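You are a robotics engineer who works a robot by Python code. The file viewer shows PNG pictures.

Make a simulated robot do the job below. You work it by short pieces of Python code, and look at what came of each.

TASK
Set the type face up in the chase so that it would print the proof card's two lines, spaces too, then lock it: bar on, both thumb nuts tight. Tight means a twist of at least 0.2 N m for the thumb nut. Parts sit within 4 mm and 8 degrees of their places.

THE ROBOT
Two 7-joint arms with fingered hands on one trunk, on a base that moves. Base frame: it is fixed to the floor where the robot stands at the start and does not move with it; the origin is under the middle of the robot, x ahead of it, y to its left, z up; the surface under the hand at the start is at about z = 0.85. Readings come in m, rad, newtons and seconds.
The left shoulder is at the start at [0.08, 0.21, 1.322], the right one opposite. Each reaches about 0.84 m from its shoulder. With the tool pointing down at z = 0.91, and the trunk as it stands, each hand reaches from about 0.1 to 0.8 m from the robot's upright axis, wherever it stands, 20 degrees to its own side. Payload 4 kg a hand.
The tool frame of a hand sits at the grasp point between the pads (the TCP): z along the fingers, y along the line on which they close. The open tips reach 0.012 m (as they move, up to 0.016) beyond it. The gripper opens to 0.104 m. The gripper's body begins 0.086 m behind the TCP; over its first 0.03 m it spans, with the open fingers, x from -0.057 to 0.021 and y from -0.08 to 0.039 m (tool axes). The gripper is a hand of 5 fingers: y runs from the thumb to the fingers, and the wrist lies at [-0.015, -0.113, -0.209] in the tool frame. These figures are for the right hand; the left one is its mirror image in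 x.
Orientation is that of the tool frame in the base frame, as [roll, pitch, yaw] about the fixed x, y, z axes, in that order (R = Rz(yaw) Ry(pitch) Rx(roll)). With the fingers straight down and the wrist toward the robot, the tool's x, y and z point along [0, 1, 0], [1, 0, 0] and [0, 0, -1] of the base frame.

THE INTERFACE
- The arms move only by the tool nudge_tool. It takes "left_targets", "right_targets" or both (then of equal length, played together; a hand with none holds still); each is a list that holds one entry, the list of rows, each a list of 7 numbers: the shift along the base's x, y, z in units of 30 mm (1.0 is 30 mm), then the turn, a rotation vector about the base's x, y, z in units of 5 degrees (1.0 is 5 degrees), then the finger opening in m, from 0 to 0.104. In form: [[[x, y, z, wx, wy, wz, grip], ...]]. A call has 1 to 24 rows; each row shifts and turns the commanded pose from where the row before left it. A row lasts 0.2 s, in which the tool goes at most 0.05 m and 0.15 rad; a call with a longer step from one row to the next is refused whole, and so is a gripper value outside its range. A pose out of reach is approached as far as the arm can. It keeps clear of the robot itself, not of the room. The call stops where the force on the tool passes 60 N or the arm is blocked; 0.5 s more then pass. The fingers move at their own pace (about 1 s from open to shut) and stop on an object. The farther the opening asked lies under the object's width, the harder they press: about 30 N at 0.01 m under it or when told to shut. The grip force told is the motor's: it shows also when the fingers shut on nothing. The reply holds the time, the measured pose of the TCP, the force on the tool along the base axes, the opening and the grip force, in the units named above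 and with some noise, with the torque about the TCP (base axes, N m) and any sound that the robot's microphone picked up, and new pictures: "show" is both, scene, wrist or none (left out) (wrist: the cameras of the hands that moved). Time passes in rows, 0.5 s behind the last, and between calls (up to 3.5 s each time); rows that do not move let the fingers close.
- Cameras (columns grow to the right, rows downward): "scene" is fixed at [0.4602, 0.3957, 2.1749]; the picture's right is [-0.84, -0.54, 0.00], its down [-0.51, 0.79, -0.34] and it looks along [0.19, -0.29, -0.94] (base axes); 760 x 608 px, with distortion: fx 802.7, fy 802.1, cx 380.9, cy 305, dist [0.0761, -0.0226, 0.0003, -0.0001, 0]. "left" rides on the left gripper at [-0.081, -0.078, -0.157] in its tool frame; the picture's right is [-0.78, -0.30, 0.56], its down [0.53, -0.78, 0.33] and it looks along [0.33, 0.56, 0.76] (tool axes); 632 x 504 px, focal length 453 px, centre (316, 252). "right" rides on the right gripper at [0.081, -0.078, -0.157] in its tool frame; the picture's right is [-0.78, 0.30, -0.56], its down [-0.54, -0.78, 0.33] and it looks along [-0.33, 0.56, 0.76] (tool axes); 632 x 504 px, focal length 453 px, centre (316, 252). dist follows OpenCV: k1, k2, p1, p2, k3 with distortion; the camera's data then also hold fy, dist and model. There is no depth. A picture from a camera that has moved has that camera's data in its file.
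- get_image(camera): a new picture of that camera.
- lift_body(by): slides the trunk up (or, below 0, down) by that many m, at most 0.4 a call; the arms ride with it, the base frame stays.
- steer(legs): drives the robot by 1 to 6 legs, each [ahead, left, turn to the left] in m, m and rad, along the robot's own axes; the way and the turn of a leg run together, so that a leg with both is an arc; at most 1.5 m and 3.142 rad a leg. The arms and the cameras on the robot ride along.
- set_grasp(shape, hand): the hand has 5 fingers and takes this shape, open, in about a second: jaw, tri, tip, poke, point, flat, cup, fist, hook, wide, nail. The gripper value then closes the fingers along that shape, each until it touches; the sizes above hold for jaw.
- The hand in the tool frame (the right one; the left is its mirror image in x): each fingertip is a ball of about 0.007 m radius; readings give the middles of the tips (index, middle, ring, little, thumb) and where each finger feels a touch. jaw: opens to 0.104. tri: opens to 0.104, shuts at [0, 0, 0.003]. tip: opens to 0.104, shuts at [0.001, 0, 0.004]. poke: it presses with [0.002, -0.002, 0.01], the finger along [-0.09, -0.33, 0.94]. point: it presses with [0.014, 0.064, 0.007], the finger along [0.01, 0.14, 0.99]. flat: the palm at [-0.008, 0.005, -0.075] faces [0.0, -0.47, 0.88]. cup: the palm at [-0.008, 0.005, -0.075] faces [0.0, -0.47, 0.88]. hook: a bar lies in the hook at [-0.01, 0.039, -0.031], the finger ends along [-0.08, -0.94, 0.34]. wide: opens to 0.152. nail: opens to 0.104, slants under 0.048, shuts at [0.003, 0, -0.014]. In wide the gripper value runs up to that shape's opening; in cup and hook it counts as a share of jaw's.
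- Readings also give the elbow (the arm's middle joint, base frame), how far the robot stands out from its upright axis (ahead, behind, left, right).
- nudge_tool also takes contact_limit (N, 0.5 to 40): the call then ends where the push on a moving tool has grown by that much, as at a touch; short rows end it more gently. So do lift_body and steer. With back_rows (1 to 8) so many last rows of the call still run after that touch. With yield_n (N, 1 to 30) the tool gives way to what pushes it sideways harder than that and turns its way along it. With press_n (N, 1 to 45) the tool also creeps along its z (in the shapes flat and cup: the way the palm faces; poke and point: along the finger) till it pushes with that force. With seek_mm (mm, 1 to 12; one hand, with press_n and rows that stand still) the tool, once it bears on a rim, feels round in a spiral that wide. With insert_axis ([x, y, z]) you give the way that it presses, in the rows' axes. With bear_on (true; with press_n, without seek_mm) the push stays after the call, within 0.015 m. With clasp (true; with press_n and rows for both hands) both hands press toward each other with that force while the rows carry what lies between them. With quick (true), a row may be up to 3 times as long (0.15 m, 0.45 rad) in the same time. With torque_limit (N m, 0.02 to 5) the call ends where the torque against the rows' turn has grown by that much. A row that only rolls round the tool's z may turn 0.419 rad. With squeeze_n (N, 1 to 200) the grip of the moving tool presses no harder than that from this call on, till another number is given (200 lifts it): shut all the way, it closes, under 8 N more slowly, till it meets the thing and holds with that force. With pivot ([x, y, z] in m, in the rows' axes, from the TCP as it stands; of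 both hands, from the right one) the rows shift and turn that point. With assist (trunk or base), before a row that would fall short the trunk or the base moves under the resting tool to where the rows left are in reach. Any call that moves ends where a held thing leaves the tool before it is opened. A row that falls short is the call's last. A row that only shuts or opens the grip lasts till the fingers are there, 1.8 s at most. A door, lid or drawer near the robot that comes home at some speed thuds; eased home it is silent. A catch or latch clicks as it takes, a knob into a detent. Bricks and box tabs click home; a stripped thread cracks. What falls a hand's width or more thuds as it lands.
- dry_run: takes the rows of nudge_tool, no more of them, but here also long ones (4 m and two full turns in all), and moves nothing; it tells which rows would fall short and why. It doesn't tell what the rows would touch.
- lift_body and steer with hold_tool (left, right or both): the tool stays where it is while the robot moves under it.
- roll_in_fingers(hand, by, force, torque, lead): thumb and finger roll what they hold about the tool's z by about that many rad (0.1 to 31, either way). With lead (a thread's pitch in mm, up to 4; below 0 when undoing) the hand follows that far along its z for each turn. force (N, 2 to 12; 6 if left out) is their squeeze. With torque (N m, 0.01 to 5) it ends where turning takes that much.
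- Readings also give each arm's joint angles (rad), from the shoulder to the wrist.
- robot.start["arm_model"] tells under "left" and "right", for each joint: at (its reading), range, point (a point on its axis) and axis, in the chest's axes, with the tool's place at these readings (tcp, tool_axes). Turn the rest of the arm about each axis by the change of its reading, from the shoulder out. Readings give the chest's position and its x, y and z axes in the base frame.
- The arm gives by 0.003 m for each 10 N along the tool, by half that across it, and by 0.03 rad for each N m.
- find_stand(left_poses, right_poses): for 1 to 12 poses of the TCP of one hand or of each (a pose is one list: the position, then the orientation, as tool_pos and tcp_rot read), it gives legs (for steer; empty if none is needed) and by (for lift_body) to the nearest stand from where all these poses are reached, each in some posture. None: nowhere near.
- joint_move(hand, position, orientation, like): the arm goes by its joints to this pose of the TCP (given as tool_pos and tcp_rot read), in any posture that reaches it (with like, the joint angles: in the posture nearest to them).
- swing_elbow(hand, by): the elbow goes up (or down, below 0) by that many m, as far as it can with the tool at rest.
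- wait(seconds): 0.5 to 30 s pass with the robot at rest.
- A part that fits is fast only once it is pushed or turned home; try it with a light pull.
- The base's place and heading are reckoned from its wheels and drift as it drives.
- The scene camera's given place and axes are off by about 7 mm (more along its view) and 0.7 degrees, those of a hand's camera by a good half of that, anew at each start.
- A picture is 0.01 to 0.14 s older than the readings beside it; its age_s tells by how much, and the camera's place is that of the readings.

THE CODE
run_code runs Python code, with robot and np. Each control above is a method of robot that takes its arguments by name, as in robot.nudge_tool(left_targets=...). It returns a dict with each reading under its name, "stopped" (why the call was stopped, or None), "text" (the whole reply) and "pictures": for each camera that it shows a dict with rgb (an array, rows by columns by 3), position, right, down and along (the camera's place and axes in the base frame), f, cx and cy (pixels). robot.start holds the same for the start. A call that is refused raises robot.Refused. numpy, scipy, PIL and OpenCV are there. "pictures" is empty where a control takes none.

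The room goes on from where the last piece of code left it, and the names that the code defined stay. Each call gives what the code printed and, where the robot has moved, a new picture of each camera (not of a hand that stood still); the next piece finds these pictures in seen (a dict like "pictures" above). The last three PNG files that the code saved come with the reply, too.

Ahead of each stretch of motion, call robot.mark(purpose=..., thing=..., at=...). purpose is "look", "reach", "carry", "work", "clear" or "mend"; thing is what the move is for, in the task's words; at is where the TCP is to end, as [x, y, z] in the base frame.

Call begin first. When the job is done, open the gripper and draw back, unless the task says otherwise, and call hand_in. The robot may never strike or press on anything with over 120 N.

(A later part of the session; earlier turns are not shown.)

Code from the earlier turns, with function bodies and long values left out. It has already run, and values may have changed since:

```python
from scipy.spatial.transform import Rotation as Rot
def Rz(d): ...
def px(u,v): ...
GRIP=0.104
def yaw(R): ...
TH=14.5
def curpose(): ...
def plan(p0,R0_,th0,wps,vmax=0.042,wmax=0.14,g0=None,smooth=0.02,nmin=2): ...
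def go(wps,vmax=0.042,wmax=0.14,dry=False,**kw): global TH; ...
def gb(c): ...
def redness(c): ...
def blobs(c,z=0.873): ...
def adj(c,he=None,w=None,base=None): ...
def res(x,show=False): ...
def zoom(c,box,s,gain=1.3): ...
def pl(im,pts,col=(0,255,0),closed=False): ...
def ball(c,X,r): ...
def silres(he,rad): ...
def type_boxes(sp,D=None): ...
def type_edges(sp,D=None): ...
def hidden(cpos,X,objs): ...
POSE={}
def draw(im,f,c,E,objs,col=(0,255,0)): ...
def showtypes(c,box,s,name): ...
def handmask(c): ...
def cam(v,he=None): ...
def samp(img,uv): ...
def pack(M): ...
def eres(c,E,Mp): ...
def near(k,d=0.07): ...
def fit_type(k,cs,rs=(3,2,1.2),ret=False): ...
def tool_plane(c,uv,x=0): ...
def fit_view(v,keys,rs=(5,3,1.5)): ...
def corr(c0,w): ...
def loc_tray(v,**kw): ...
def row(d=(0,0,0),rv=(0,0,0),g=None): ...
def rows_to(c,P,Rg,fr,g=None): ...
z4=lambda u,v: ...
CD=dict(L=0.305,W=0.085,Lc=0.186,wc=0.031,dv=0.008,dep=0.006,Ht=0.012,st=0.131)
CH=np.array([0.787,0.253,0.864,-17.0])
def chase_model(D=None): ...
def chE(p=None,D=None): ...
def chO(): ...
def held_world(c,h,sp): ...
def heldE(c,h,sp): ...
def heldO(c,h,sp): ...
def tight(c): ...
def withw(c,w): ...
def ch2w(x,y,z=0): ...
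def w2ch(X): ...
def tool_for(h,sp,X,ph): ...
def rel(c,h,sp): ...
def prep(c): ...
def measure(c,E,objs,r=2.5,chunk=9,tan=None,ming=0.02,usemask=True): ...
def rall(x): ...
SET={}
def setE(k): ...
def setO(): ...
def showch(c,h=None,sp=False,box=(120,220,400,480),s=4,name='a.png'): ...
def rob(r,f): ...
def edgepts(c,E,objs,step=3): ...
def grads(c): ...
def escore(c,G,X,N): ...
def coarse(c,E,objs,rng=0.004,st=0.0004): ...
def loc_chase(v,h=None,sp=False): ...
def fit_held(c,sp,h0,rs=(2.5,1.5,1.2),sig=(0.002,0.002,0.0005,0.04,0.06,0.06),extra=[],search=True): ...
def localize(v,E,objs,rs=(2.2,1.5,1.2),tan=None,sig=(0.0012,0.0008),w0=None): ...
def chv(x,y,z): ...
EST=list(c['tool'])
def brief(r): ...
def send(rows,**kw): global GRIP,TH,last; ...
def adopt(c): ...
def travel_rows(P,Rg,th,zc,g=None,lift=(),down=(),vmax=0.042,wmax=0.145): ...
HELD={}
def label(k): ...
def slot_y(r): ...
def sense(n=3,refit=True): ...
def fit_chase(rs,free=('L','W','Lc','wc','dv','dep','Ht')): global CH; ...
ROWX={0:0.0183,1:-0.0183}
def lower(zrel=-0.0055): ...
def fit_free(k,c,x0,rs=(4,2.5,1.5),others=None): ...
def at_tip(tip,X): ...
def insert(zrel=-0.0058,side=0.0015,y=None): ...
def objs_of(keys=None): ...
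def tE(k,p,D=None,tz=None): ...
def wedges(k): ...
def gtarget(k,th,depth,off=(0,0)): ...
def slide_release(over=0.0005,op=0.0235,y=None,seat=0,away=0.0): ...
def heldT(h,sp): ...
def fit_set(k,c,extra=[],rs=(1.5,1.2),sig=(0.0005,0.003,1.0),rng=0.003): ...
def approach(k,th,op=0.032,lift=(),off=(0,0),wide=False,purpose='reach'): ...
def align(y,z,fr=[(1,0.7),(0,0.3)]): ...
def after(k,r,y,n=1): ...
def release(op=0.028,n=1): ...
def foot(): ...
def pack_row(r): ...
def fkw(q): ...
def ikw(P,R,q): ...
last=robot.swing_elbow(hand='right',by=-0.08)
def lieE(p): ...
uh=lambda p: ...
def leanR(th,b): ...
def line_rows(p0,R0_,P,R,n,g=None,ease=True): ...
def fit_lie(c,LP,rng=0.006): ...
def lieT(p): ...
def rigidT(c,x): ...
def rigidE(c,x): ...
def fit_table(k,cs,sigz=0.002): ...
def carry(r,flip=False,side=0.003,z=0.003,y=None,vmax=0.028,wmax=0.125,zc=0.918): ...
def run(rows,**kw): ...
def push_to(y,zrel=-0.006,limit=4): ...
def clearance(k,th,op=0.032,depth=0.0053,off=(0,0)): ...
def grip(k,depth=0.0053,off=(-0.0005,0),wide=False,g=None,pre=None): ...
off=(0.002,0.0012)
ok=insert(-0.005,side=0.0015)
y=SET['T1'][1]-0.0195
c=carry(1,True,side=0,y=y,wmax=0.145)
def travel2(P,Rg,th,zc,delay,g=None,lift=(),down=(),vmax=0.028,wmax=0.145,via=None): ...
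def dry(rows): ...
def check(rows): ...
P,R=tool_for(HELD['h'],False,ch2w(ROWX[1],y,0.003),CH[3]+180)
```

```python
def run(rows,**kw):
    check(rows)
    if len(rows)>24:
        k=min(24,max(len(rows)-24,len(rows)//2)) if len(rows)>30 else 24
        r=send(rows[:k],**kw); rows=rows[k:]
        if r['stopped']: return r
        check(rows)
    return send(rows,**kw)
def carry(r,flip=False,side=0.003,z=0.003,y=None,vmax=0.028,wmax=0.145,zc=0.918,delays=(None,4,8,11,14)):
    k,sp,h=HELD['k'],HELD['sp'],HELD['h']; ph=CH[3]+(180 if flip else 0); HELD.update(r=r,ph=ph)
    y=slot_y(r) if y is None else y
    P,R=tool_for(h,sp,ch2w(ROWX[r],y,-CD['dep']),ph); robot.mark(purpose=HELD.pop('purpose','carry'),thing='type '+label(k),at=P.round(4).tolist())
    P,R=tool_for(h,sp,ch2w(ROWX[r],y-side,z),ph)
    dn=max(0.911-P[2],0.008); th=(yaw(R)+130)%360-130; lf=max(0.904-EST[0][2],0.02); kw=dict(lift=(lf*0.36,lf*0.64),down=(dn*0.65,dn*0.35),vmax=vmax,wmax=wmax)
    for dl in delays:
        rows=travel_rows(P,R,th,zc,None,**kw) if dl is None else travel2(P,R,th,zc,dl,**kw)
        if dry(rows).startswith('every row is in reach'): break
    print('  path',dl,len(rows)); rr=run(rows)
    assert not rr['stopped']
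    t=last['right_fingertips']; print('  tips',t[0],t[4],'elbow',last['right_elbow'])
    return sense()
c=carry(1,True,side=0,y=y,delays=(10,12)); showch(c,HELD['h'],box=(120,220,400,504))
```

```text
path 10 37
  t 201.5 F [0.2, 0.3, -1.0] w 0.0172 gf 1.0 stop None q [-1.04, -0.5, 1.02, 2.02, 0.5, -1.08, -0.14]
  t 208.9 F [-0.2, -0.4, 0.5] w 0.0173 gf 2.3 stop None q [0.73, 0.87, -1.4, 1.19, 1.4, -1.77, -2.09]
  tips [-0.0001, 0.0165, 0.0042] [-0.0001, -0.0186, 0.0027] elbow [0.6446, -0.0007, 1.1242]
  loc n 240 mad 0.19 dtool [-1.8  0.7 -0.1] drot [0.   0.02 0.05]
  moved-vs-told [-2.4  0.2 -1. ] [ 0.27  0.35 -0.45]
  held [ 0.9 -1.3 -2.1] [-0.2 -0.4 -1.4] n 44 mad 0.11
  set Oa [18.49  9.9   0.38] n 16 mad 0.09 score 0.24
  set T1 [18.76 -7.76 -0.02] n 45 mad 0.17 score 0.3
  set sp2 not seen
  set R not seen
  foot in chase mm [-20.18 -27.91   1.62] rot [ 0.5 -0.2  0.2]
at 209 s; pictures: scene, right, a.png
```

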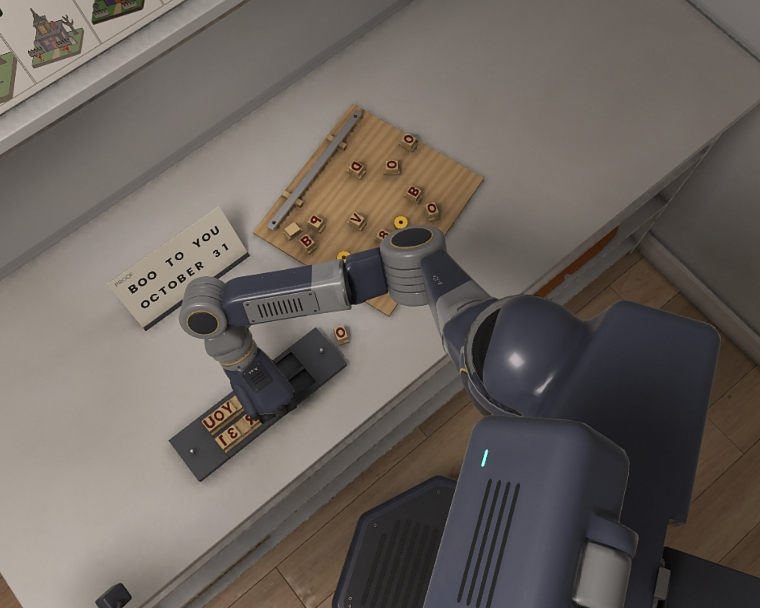

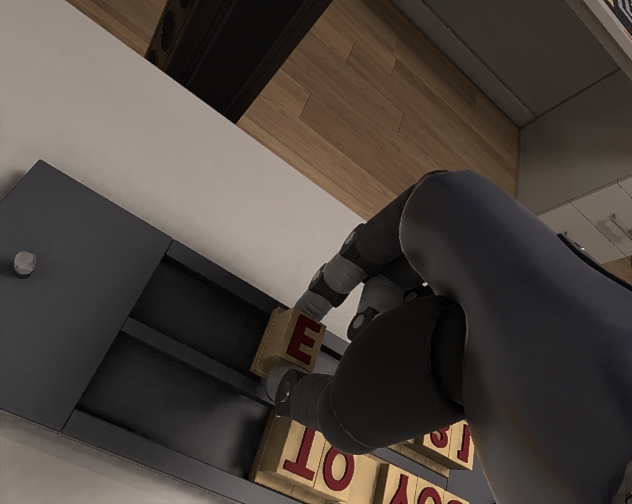

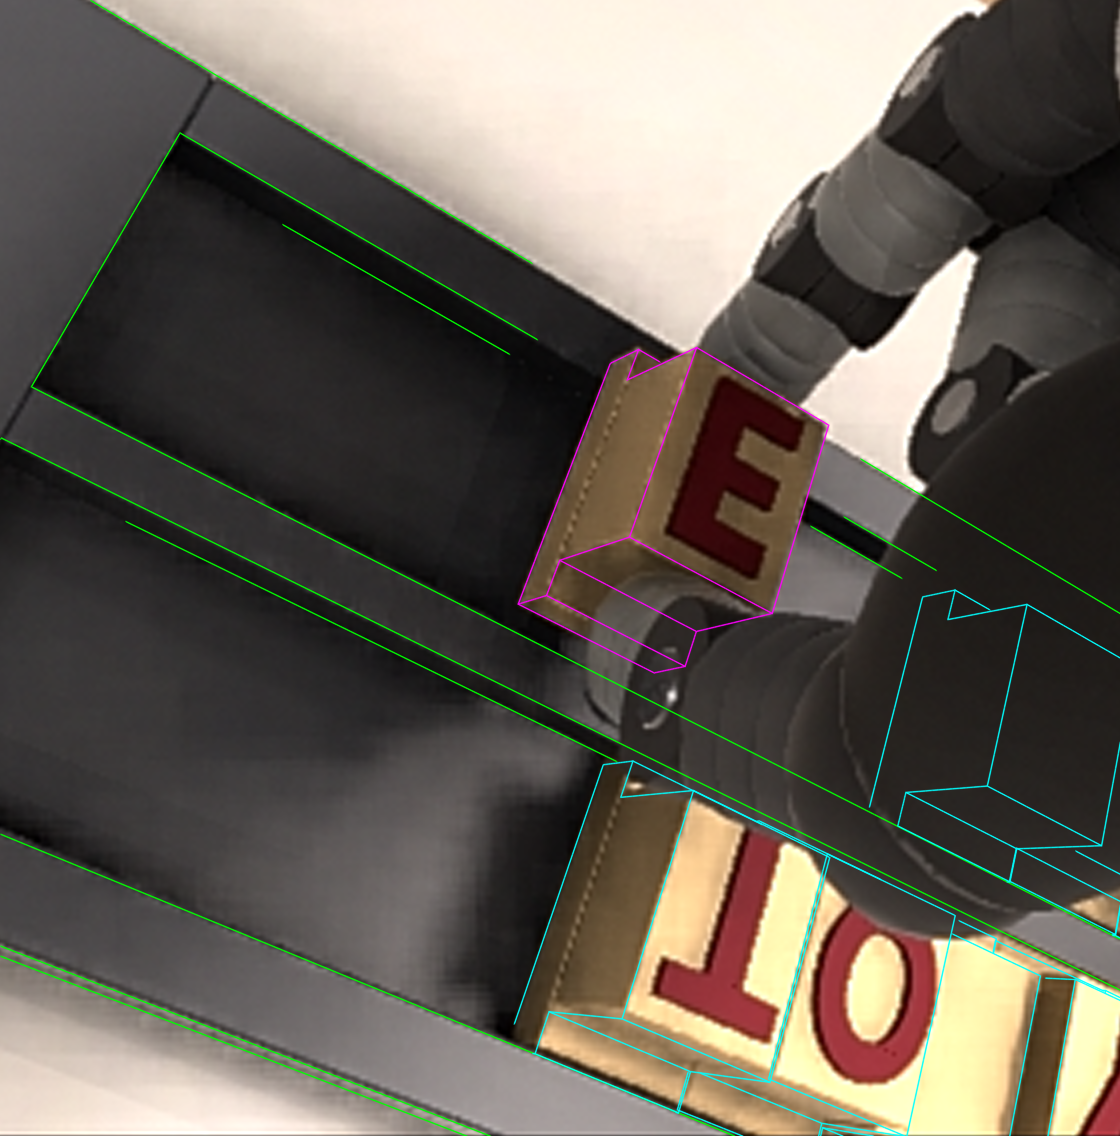

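```python
ok=insert(-0.0062,side=0,y=y)
c=sense(2,False)
assert ok and HELD['X'][2]<-0.0045
c=release(0.026); showch(c,box=(100,220,380,504))
print(POSE['B1'],POSE['sp1'],[clearance('B1',-14.6,op,depth=dp,off=off) for op,dp,off in((0.027,0.0053,(0,-0.001)),(0.027,0.004,(0,-0.001)),(0.026,0.0035,(0,-0.001)))])
print([clearance('sp1',71,op,depth=dp,off=off) for op,dp,off in((0.027,0.002,(0,0)),)])
```

```text
t 209.8 F [-0.6, 0.0, 0.2] w 0.0178 gf 2.7 stop None q [0.71, 0.87, -1.4, 1.18, 1.4, -1.78, -2.09]
  loc n 242 mad 0.16 dtool [-1.2  1.  -0.5] drot [0.   0.02 0.03]
  moved-vs-told [ 0.1 -0.4  0.4] [-0.29 -0.27  0.22]
  held [ 0.8 -1.  -1.8] [-0.3 -0.4 -0.5] n 42 mad 0.11
  foot in chase mm [-18.61 -28.06   1.62] rot [-0.2 -0.2 -0.7]
  t 211.0 F [-0.6, 1.0, -1.1] w 0.0179 gf 2.7 stop None q [0.7, 0.86, -1.4, 1.14, 1.4, -1.77, -2.13]
  loc n 238 mad 0.18 dtool [-1.9  1.3 -0.2] drot [-0.    0.02  0.06]
  moved-vs-told [-0.3  0.1 -0.6] [0.2  0.24 0.06]
  held [ 0.8 -0.9 -1.8] [-0.6 -1.  -0.6] n 39 mad 0.1
  foot in chase mm [-19.19 -27.43  -6.87] rot [0.7 0.5 0.2]
  t 212.7 F [0.1, -0.2, 0.3] w 0.0244 gf 0.1 stop None q [0.72, 0.89, -1.38, 1.21, 1.42, -1.82, -2.07]
  loc n 279 mad 0.15 dtool [-1.1  2.1 -0. ] drot [0.02 0.   0.04]
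  moved-vs-told [ 0.1  0.3 -0.3] [ 0.03 -0.11  0.01]
  set E [-18.39 -27.62  -0.  ] n 42 mad 0.21 score 0.3
[  0.87755979  -0.02589846 165.43356415] [ 0.91407773 -0.03394943 71.03178261] [[('idx', -0.9, 'sp1'), ('thb', 33.6, 'P')], [('idx', -0.0, 'sp1'), ('thb', 33.9, 'P')], [('idx', 0.7, 'sp1'), ('thb', 33.6, 'P')]]
[[('idx', 20.7, 'B1'), ('thb', 0.1, 'P')]]
at 213 s; pictures: scene, right, a.png
```

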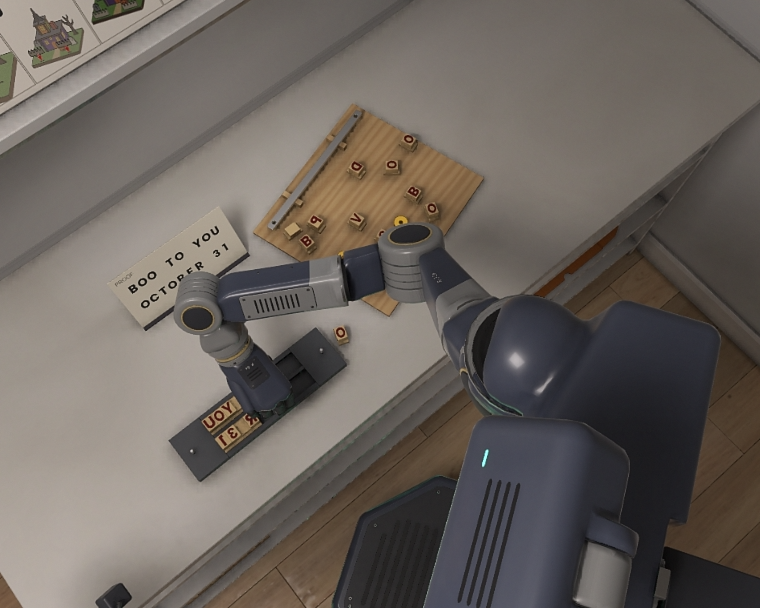

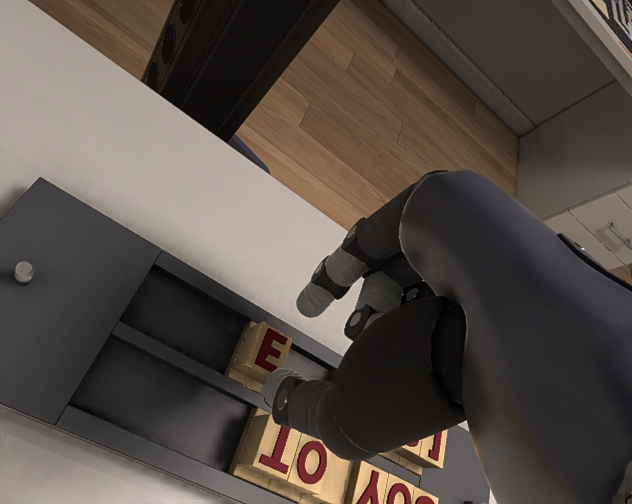

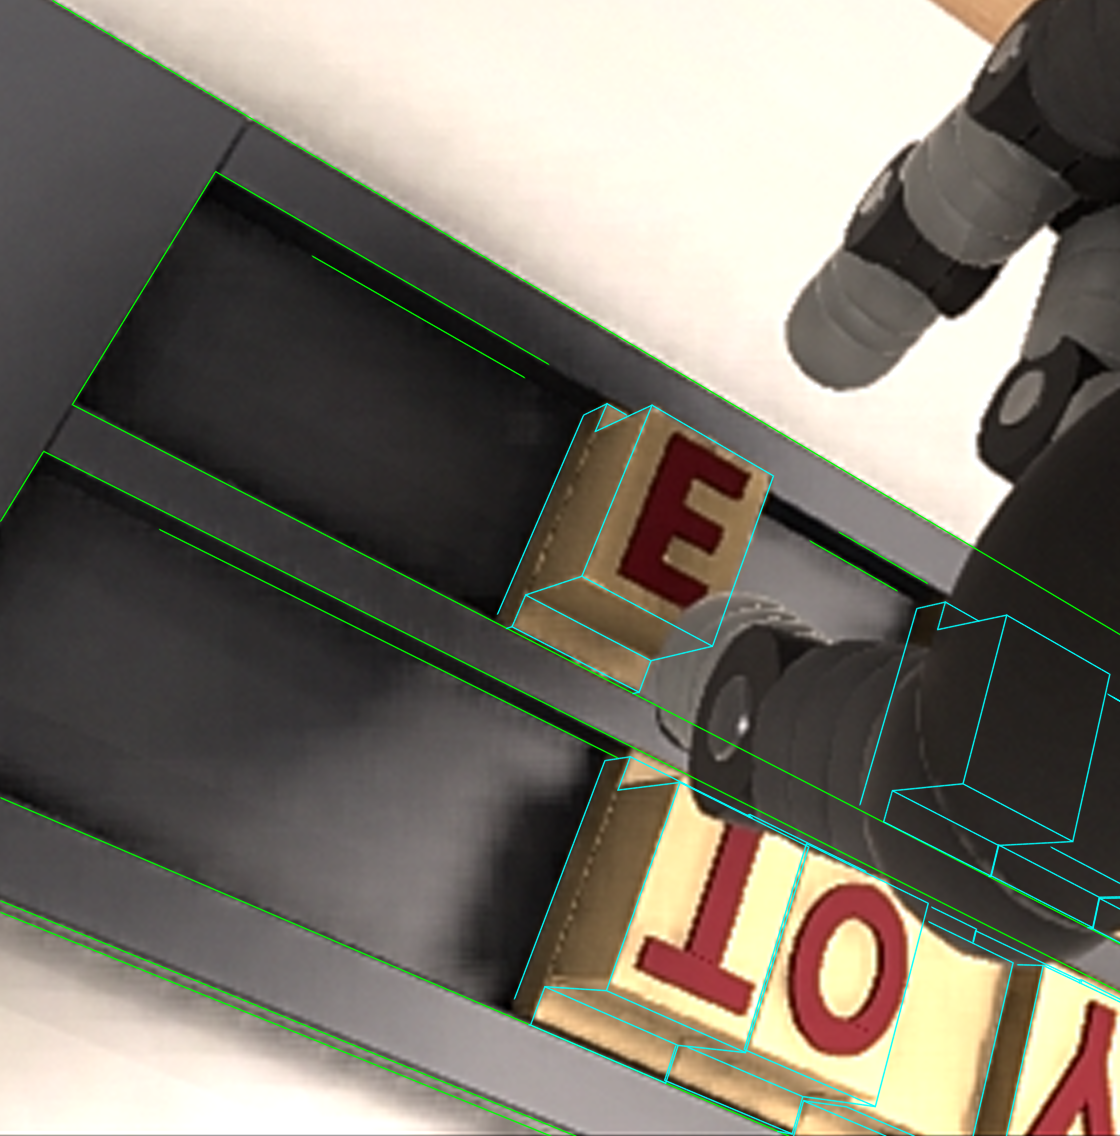

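```python
from PIL import Image
s=robot.get_image(camera='scene')['pictures']['scene']
im=Image.fromarray(s['rgb']); print(im.size)
im.resize((1520,1216),Image.LANCZOS).save('now_scene.png')
s=robot.get_image(camera='right')['pictures']['right']
Image.fromarray(s['rgb']).resize((1264,1008),Image.LANCZOS).save('now_right.png')
```

```text
(760, 608)
at 213 s; pictures: now_scene.png, now_right.png
```

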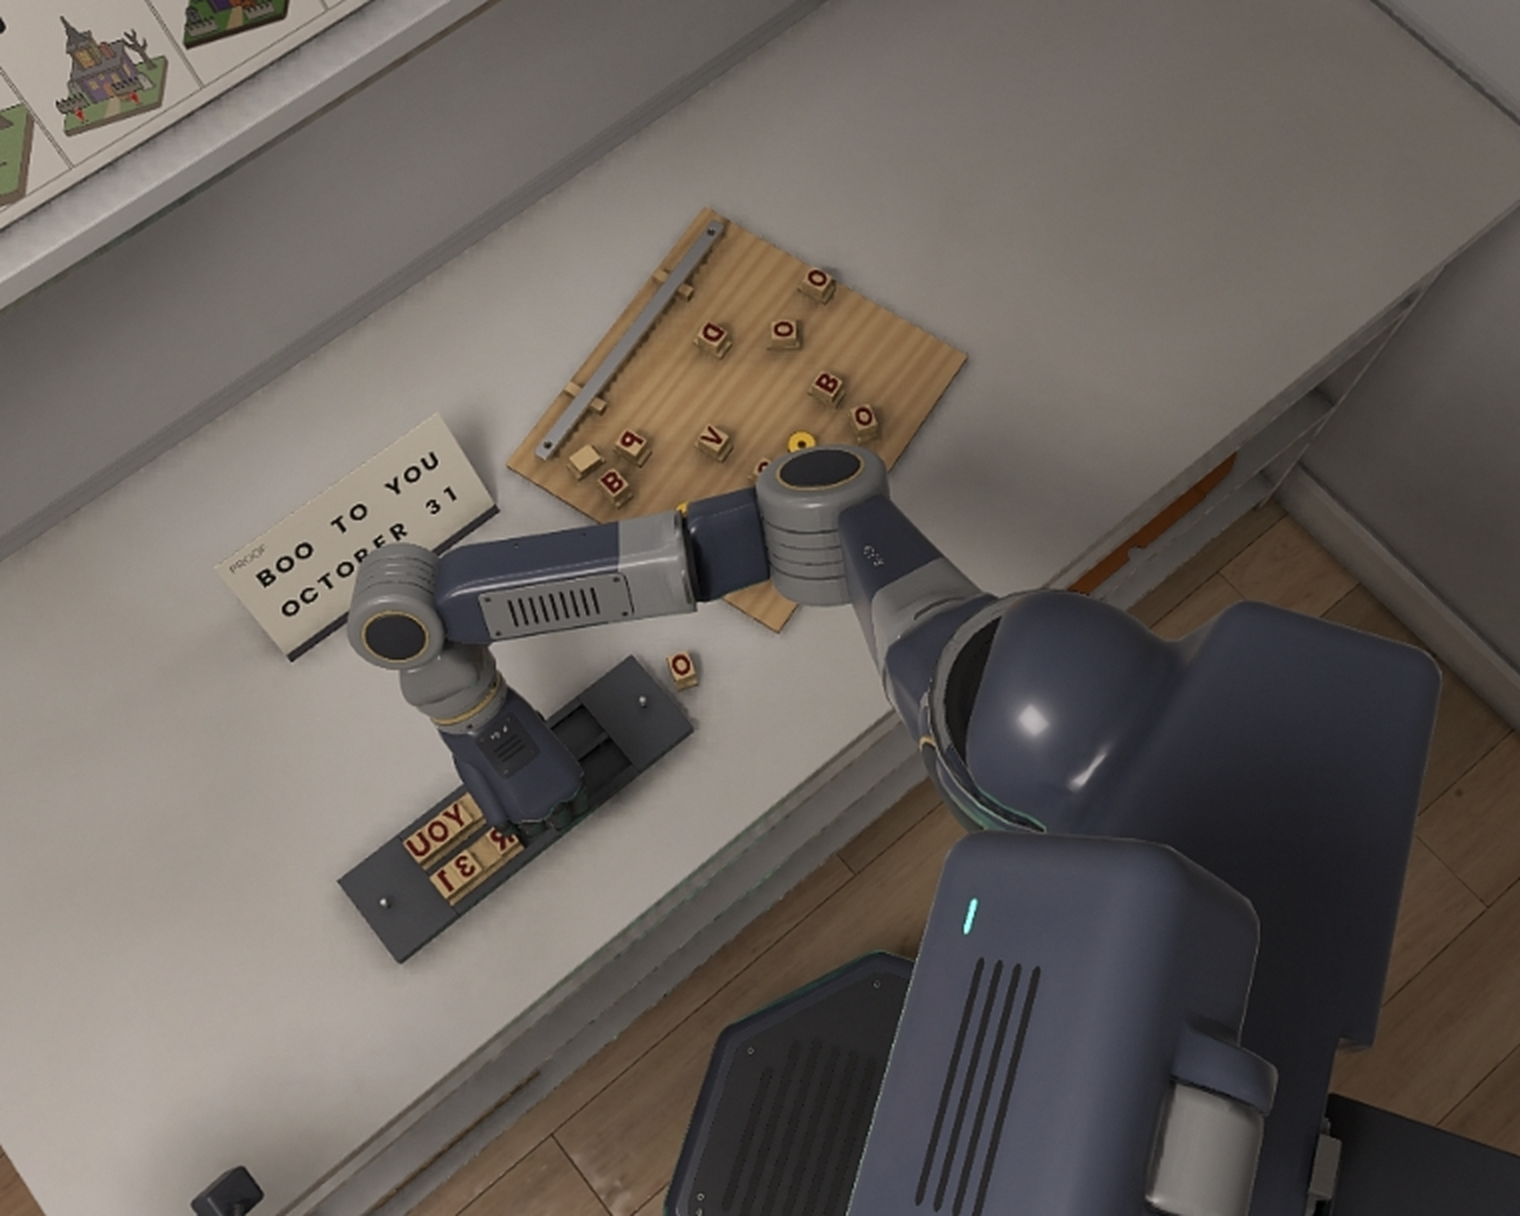

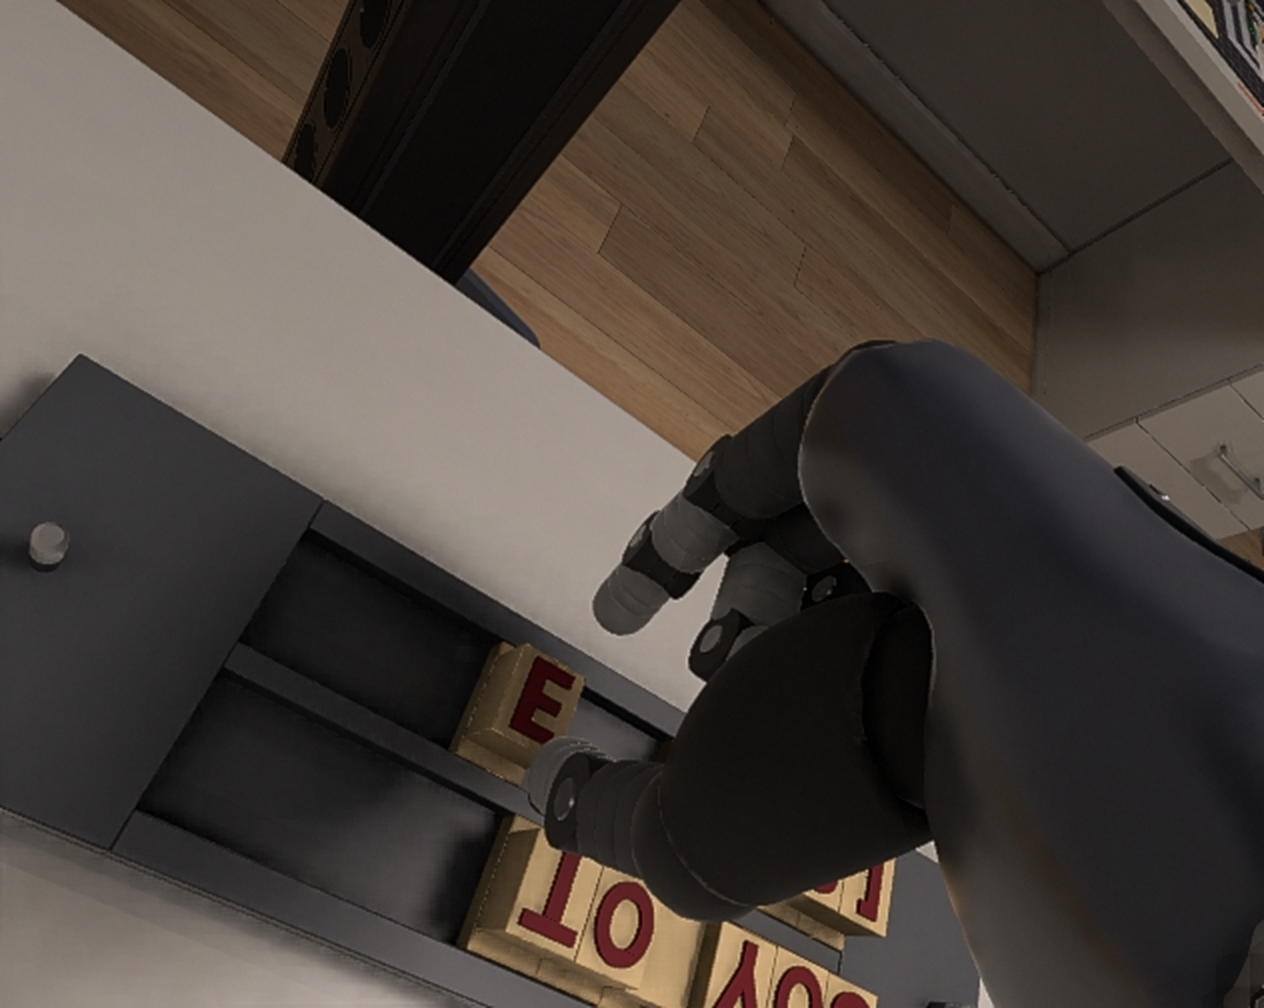

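```python
for th in(-14.6,165.4):
    for op,dep,off in[(0.027,0.004,(0,-0.001)),(0.027,0.0053,(0,-0.001)),(0.027,0.0053,(0,0.001)),(0.026,0.0053,(0,0.001)),(0.026,0.0053,(0,-0.001)),(0.028,0.0053,(0,0.0015))]:
        print(th,op,dep,off,clearance('B1',th,op,dep,off))
    P,R=gtarget('B1',th,0.0053); print(dry(travel_rows(P,R,th,0.922,0.027,down=(0.008,))))
print(EST,TH)
print(POSE['sp1'],np.linalg.norm(POSE['sp1'][:2]-POSE['B1'][:2]))
```

```text
-14.6 0.027 0.004 (0, -0.001) [('idx', -0.0, 'sp1'), ('thb', 33.9, 'P')]
-14.6 0.027 0.0053 (0, -0.001) [('idx', -0.9, 'sp1'), ('thb', 33.6, 'P')]
-14.6 0.027 0.0053 (0, 0.001) [('idx', -2.4, 'sp1'), ('thb', 32.5, 'P')]
-14.6 0.026 0.0053 (0, 0.001) [('idx', -2.0, 'sp1'), ('thb', 32.2, 'P')]
-14.6 0.026 0.0053 (0, -0.001) [('idx', -0.5, 'sp1'), ('thb', 33.3, 'P')]
-14.6 0.028 0.0053 (0, 0.0015) [('idx', -3.0, 'sp1'), ('thb', 32.5, 'P')]
every row is in reach
165.4 0.027 0.004 (0, -0.001) [('idx', 33.2, 'P'), ('thb', -0.9, 'sp1')]
165.4 0.027 0.0053 (0, -0.001) [('idx', 32.9, 'P'), ('thb', -1.5, 'sp1')]
165.4 0.027 0.0053 (0, 0.001) [('idx', 34.0, 'P'), ('thb', 0.2, 'sp1')]
165.4 0.026 0.0053 (0, 0.001) [('idx', 33.7, 'P'), ('thb', 0.7, 'sp1')]
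165.4 0.026 0.0053 (0, -0.001) [('idx', 32.6, 'P'), ('thb', -1.1, 'sp1')]
165.4 0.028 0.0053 (0, 0.0015) [('idx', 34.6, 'P'), ('thb', 0.2, 'sp1')]
right hand would fall short: row 8, 9 (row 8: joint 7 at its end (1 is at the shoulder); short by 0.005 m and 0.0 rad; the last pose is in reach with the trunk moved by -0.05 m; with assist the robot looks for a place from which the rows are in reach)
[array([0.75613242, 0.22934906, 0.90673661]), array([[-0.30849935, -0.95122393,  0.00108566],
       [-0.95122005,  0.30849418, -0.00343046],
       [ 0.00292822, -0.00209099, -0.99999353]])] 162.0202263286599
[ 0.91407773 -0.03394943 71.03178261] 0.03739489441975904
at 213 s; pictures: scene
```

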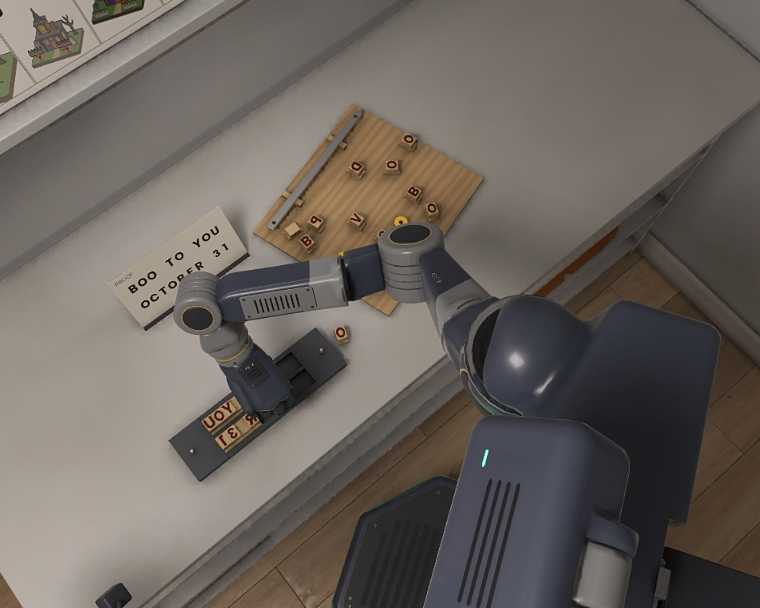

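```python
print(last['right_fingertips'],GRIP)
c,d=approach('B1',-15,op=0.025,off=(0,-0.0008))
fit_type('sp1',[c],rs=(2,1.2)); print(POSE['sp1'],last['right_fingertips'])
print(clearance('B1',TH,0.0255,0.005,(0,-0.0008)))
showtypes(c,(160,230,420,480),4,'a.png')
```

```text
[[0.0003, 0.0198, 0.0045], [-0.009, -0.0042, -0.0469], [-0.0255, -0.0069, -0.055], [-0.0365, -0.008, -0.0623], [0.0, -0.0205, 0.003]] 0.026
  t 218.0 F [-1.0, -0.7, 0.1] w 0.0244 gf 0.1 stop None q [1.46, 0.4, -1.05, 1.56, 0.26, -1.12, 0.15]
  t 218.8 F [-0.5, 0.1, 0.1] w 0.0244 gf 0.0 stop None q [1.46, 0.39, -1.06, 1.55, 0.26, -1.1, 0.14]
  loc n 84 mad 0.21 dtool [ 1.5  1.6 -0.7] drot [ 0.02 -0.01 -0.  ]
  moved-vs-told [ 3.6 -1.2 -0.3] [-0.2   0.15  0.18]
  refit B1 (32, np.float64(0.21807138532699477)) [-0.01 -0.02 -0.47]
[ 0.9140899  -0.03391221 71.95290674] [[0.0003, 0.0198, 0.0045], [-0.0083, -0.0043, -0.0467], [-0.0255, -0.0069, -0.055], [-0.0365, -0.008, -0.0623], [0.0, -0.0205, 0.003]]
[('idx', -0.2, 'sp1'), ('thb', 33.2, 'P')]
at 219 s; pictures: scene, right, a.png
```

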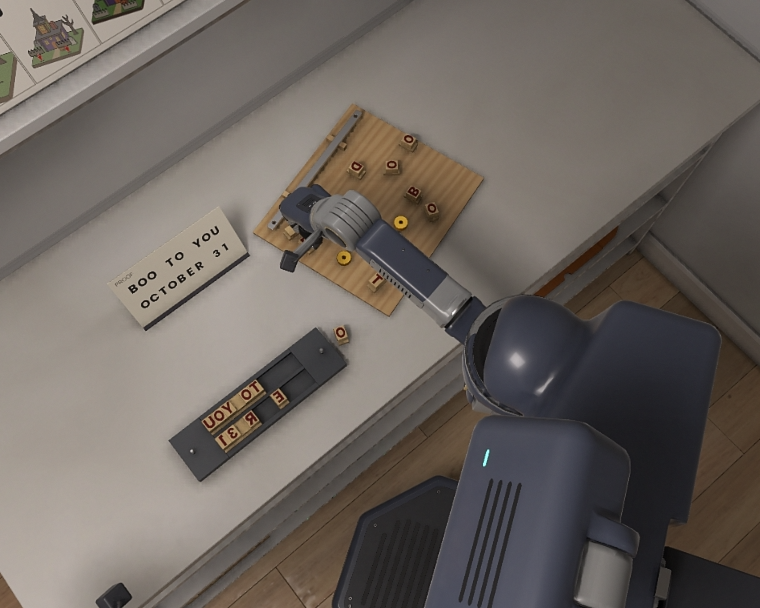

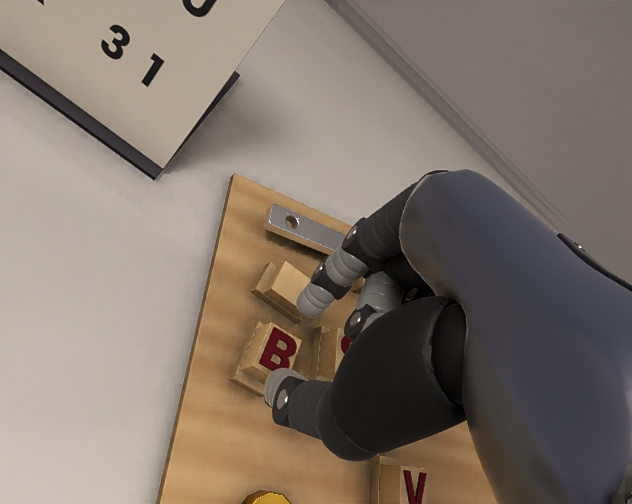

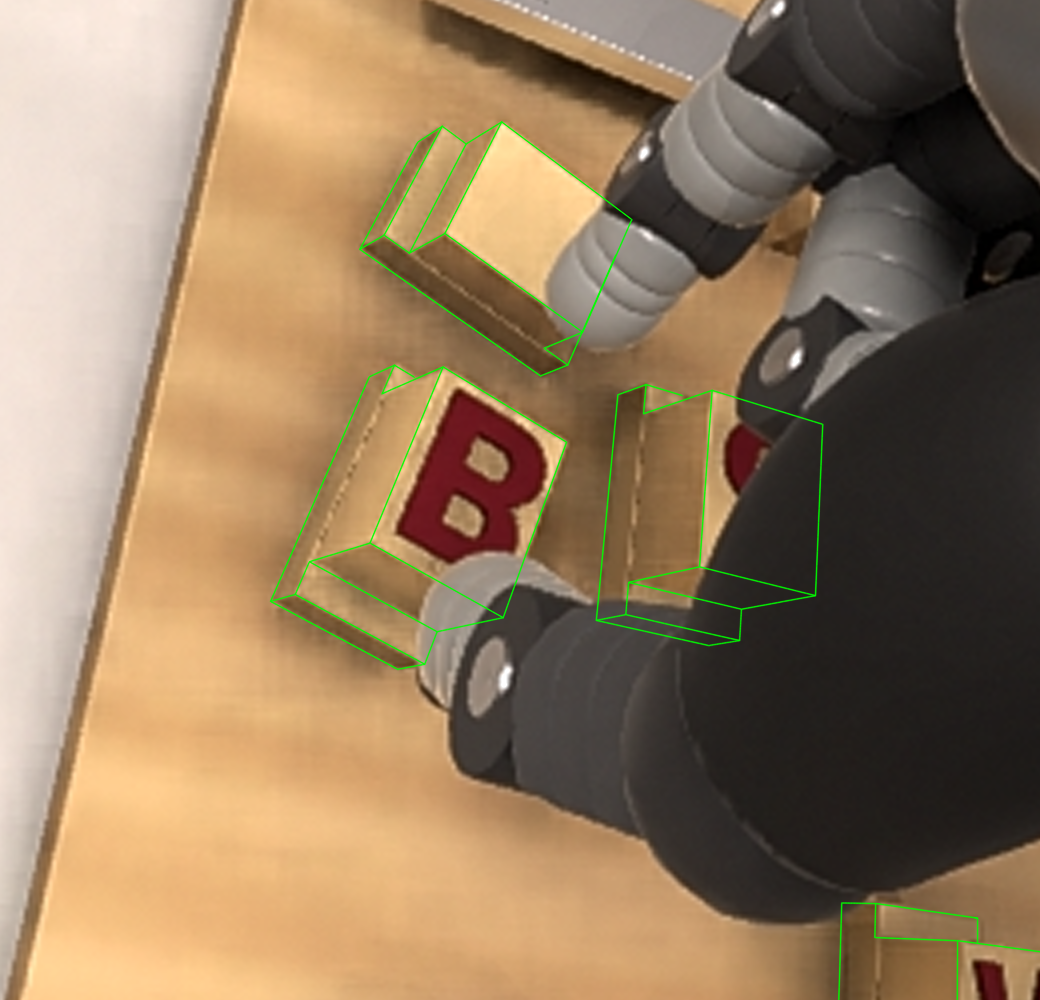

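```python
grip('B1',depth=0.0050,off=(-0.0005,-0.0007))
c=carry(1,True,side=0.0035,z=0.003)
showch(c,HELD['h'],False,(140,230,420,490),4,'a.png')
```

```text
t 220.9 F [-0.9, 0.3, -0.2] w 0.0194 gf 5.0 stop None q [1.48, 0.34, -1.06, 1.52, 0.23, -1.04, 0.12]
  > right_mean force: [-0.03, -0.02, 0.18]
  tips [0.0001 0.0148 0.0041] [ 0.     -0.0165  0.0016] [[-0.0006, 0.0104, 0.0049], None, None, None, [-0.0008, -0.0124, 0.003]]
  held [ 1.  -1.2 -1.6] [ 0.4 -1.1  0.1] n 39 mad 0.07
  path None 28
  t 226.2 F [-0.7, 0.4, -0.3] w 0.0197 gf 4.9 stop None q [0.88, 0.92, -1.44, 1.3, 1.49, -1.8, -1.98]
  t 227.5 F [0.2, -0.1, 0.2] w 0.0197 gf 5.0 stop None q [0.79, 0.91, -1.5, 1.22, 1.47, -1.78, -2.1]
  tips [0.0014, 0.0148, 0.0048] [0.0, -0.0165, 0.0016] elbow [0.6406, -0.0176, 1.1361]
  loc n 191 mad 0.16 dtool [-1.3  0.5 -0.2] drot [-0.02  0.02 -0.01]
  moved-vs-told [-4.1 -1.3  1.5] [-0.39  0.1  -0.38]
  held [ 0.6 -0.8 -1.2] [ 1.   0.4 -0.4] n 39 mad 0.1
  set Oa not seen
  set T1 [18.1  -7.7   0.51] n 24 mad 0.15 score 0.35
  set R not seen
  set E not seen
  foot in chase mm [-21.98 -51.91   4.15] rot [-1.9 -0.7  0.1]
at 227 s; pictures: scene, right, a.png
```

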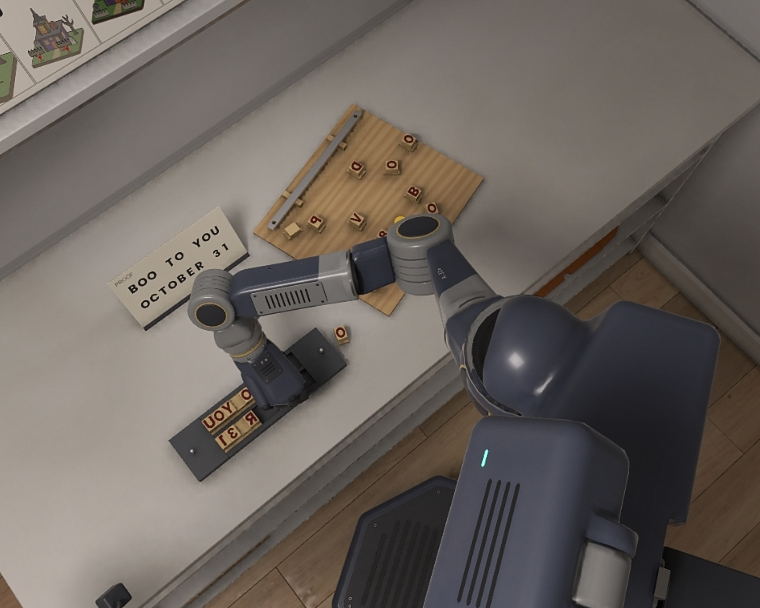

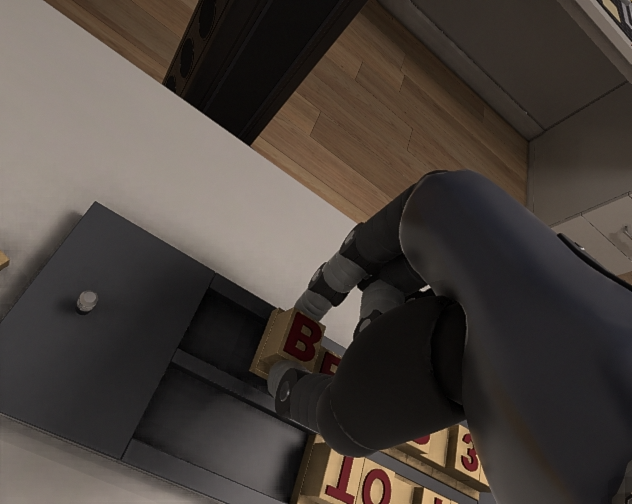

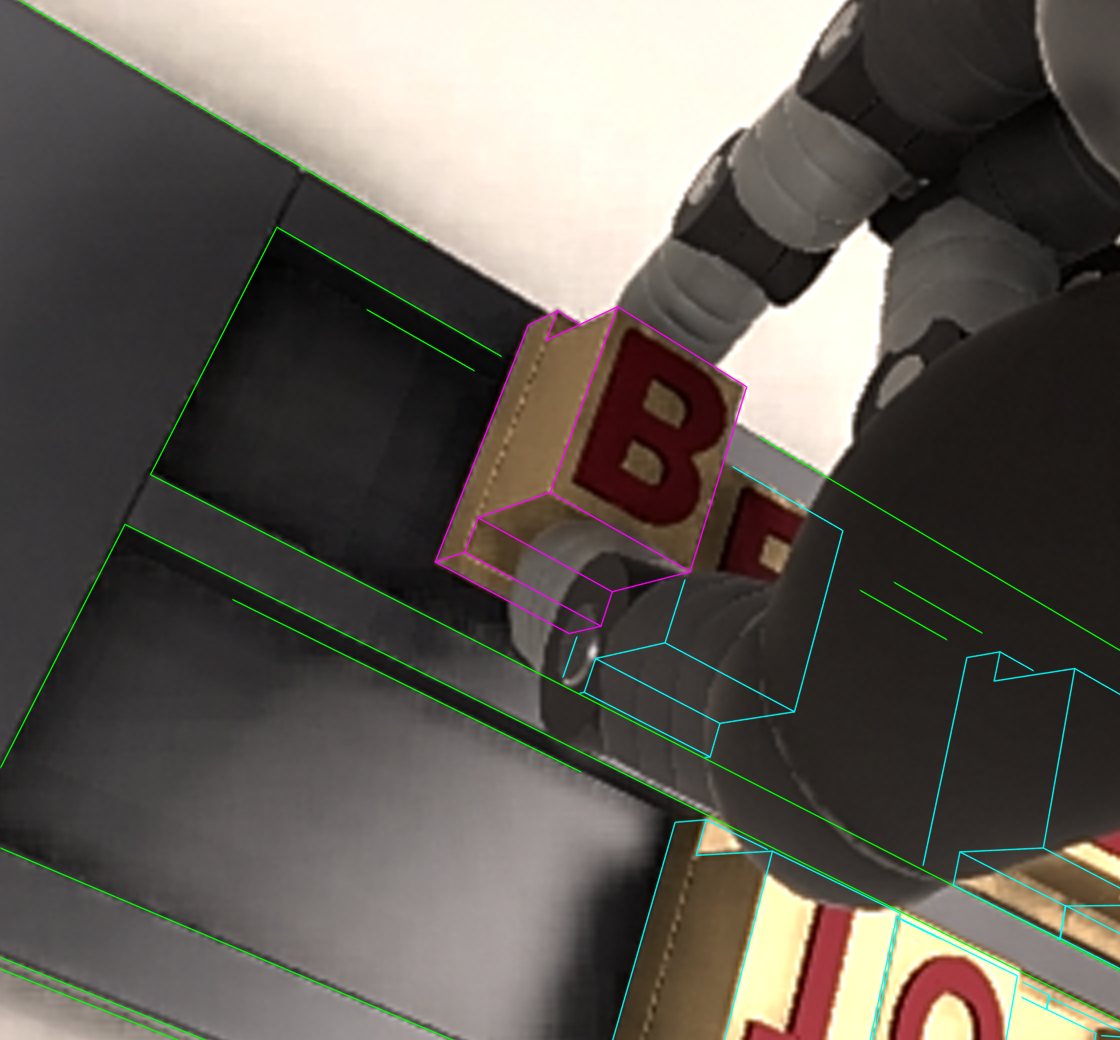

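```python
ok=insert(zrel=-0.0055,side=0.002); print(ok)
c=sense(2,False)
assert ok and HELD['X'][2]<-0.003
r=push_to(-0.0275,-0.006); assert not r['stopped']
SET['E'][1]=-0.0275+0.01805
c=release(0.025,n=2)
showch(c,None,False,(140,230,460,500),3,'a.png')
```

```text
t 228.0 F [-0.7, 1.2, 0.1] w 0.0197 gf 4.3 stop None q [0.78, 0.91, -1.48, 1.19, 1.48, -1.77, -2.14]
  loc n 189 mad 0.15 dtool [-1.7  1.2 -0.4] drot [-0.01  0.03  0.01]
  moved-vs-told [ 0.6  0.5 -0.5] [0.16 0.04 0.19]
  held [ 0.5 -0.8 -1.2] [ 1.   0.5 -0.6] n 35 mad 0.07
  foot in chase mm [-18.21 -46.9    0.91] rot [0.1 0.2 0.4]
  t 229.2 F [0.8, -0.7, 0.3] w 0.0199 gf 4.8 stop None q [0.79, 0.89, -1.48, 1.18, 1.47, -1.75, -2.15]
True
  loc n 179 mad 0.19 dtool [-1.7  1.5 -0.1] drot [0.   0.02 0.04]
  moved-vs-told [-0.7 -0.2  0.3] [ 0.14  0.06 -0.19]
  held [ 0.4 -1.  -1. ] [-0.1  0.5 -0.9] n 34 mad 0.08
  foot in chase mm [-19.44 -47.87  -5.37] rot [0.1 1.2 0.1]
  t 230.8 F [0.3, -0.1, 0.8] w 0.0199 gf 4.8 stop None q [0.71, 0.9, -1.46, 1.13, 1.48, -1.74, -2.13]
  t 232.4 F [-0.4, 0.1, 0.7] w 0.0253 gf 0.0 stop None q [0.73, 0.93, -1.43, 1.2, 1.5, -1.79, -2.08]
  loc n 276 mad 0.13 dtool [-1.4  2.2 -0.3] drot [ 0.    0.02 -0.01]
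  moved-vs-told [ 0.5  0.  -1. ] [-0.04  0.08 -0.01]
  set B1 [-18.77 -27.89   0.05] n 42 mad 0.22 score 0.25
  set E [-18.5   -9.35   0.07] n 13 mad 0.2 score 0.31
at 232 s; pictures: scene, right, a.png
```

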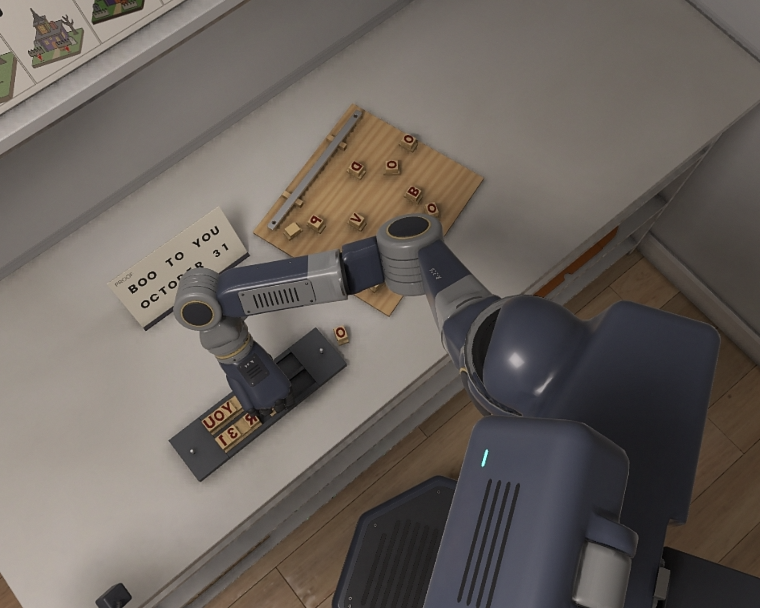

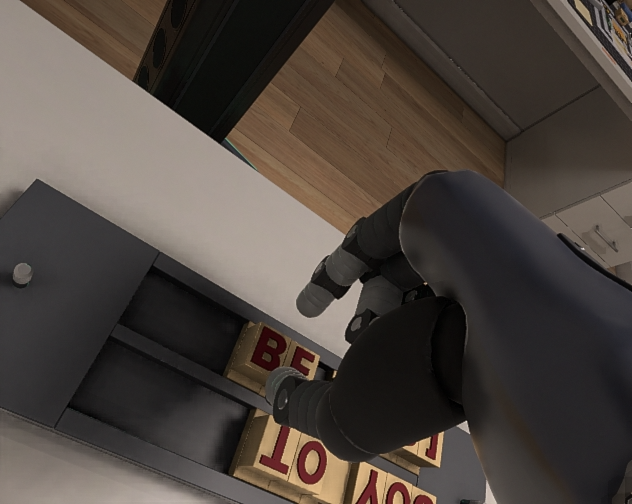

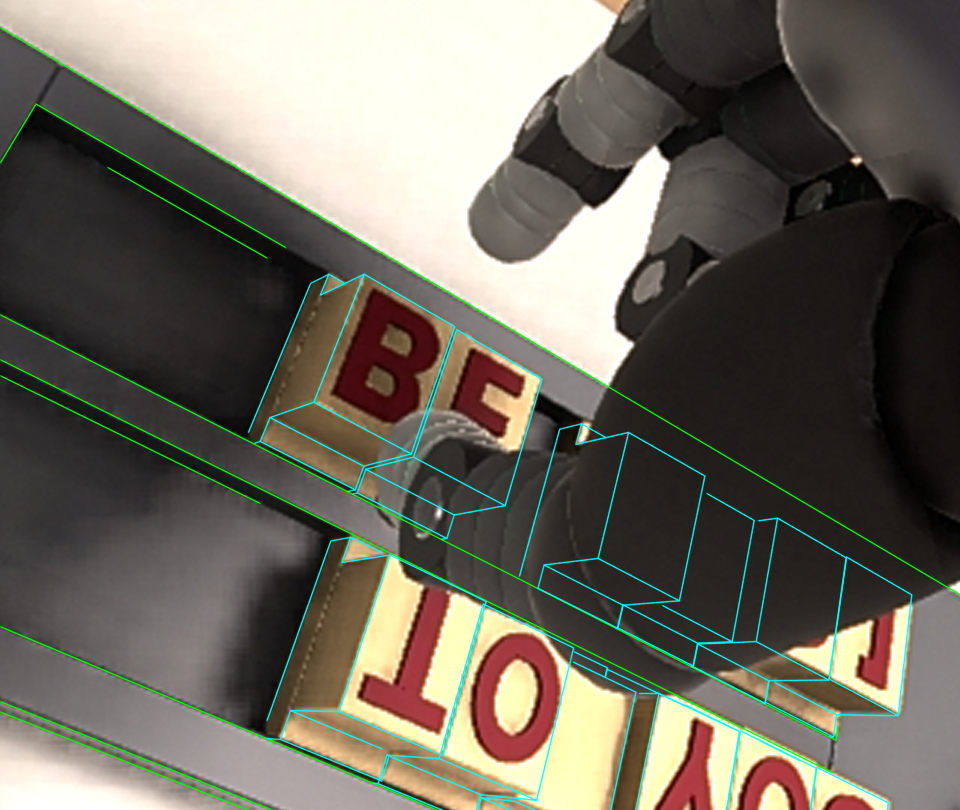

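```python
for k in('Of','Ob','Oc'):
    for th in (POSE[k][2],POSE[k][2]+180):
        if th>200: continue
        P,R=gtarget(k,th,0.0053); rows=travel_rows(P,R,th,0.922,0.03,down=(0.008,))
        print(k,round(th),len(rows),clearance(k,th,0.03),dry(rows)[:150])
```

```text
Of -39 27 [('idx', 3.0, 'B2'), ('thb', 42.9, 'B2')] every row is in reach
Of 141 14 [('idx', 43.4, 'B2'), ('thb', 5.7, 'B2')] right hand would fall short: row 13 (row 13: joint 7 at its end (1 is at the shoulder); short by 0.005 m and 0.0 rad; another posture of the arm reach
Ob 34 19 [('idx', 10.2, 'D'), ('thb', 32.4, 'Oc')] every row is in reach
Oc 2 23 [('idx', 48.1, 'Ob'), ('thb', 41.7, 'Ob')] every row is in reach
Oc 182 16 [('idx', 42.1, 'Ob'), ('thb', 47.4, 'Ob')] right hand would fall short: row 9, 10, 11, 12, 13, 14, 15, 16 (row 9: joint 7 at its end (1 is at the shoulder); short by 0.018 m and 0.017 rad; no c
at 232 s; pictures: scene
```

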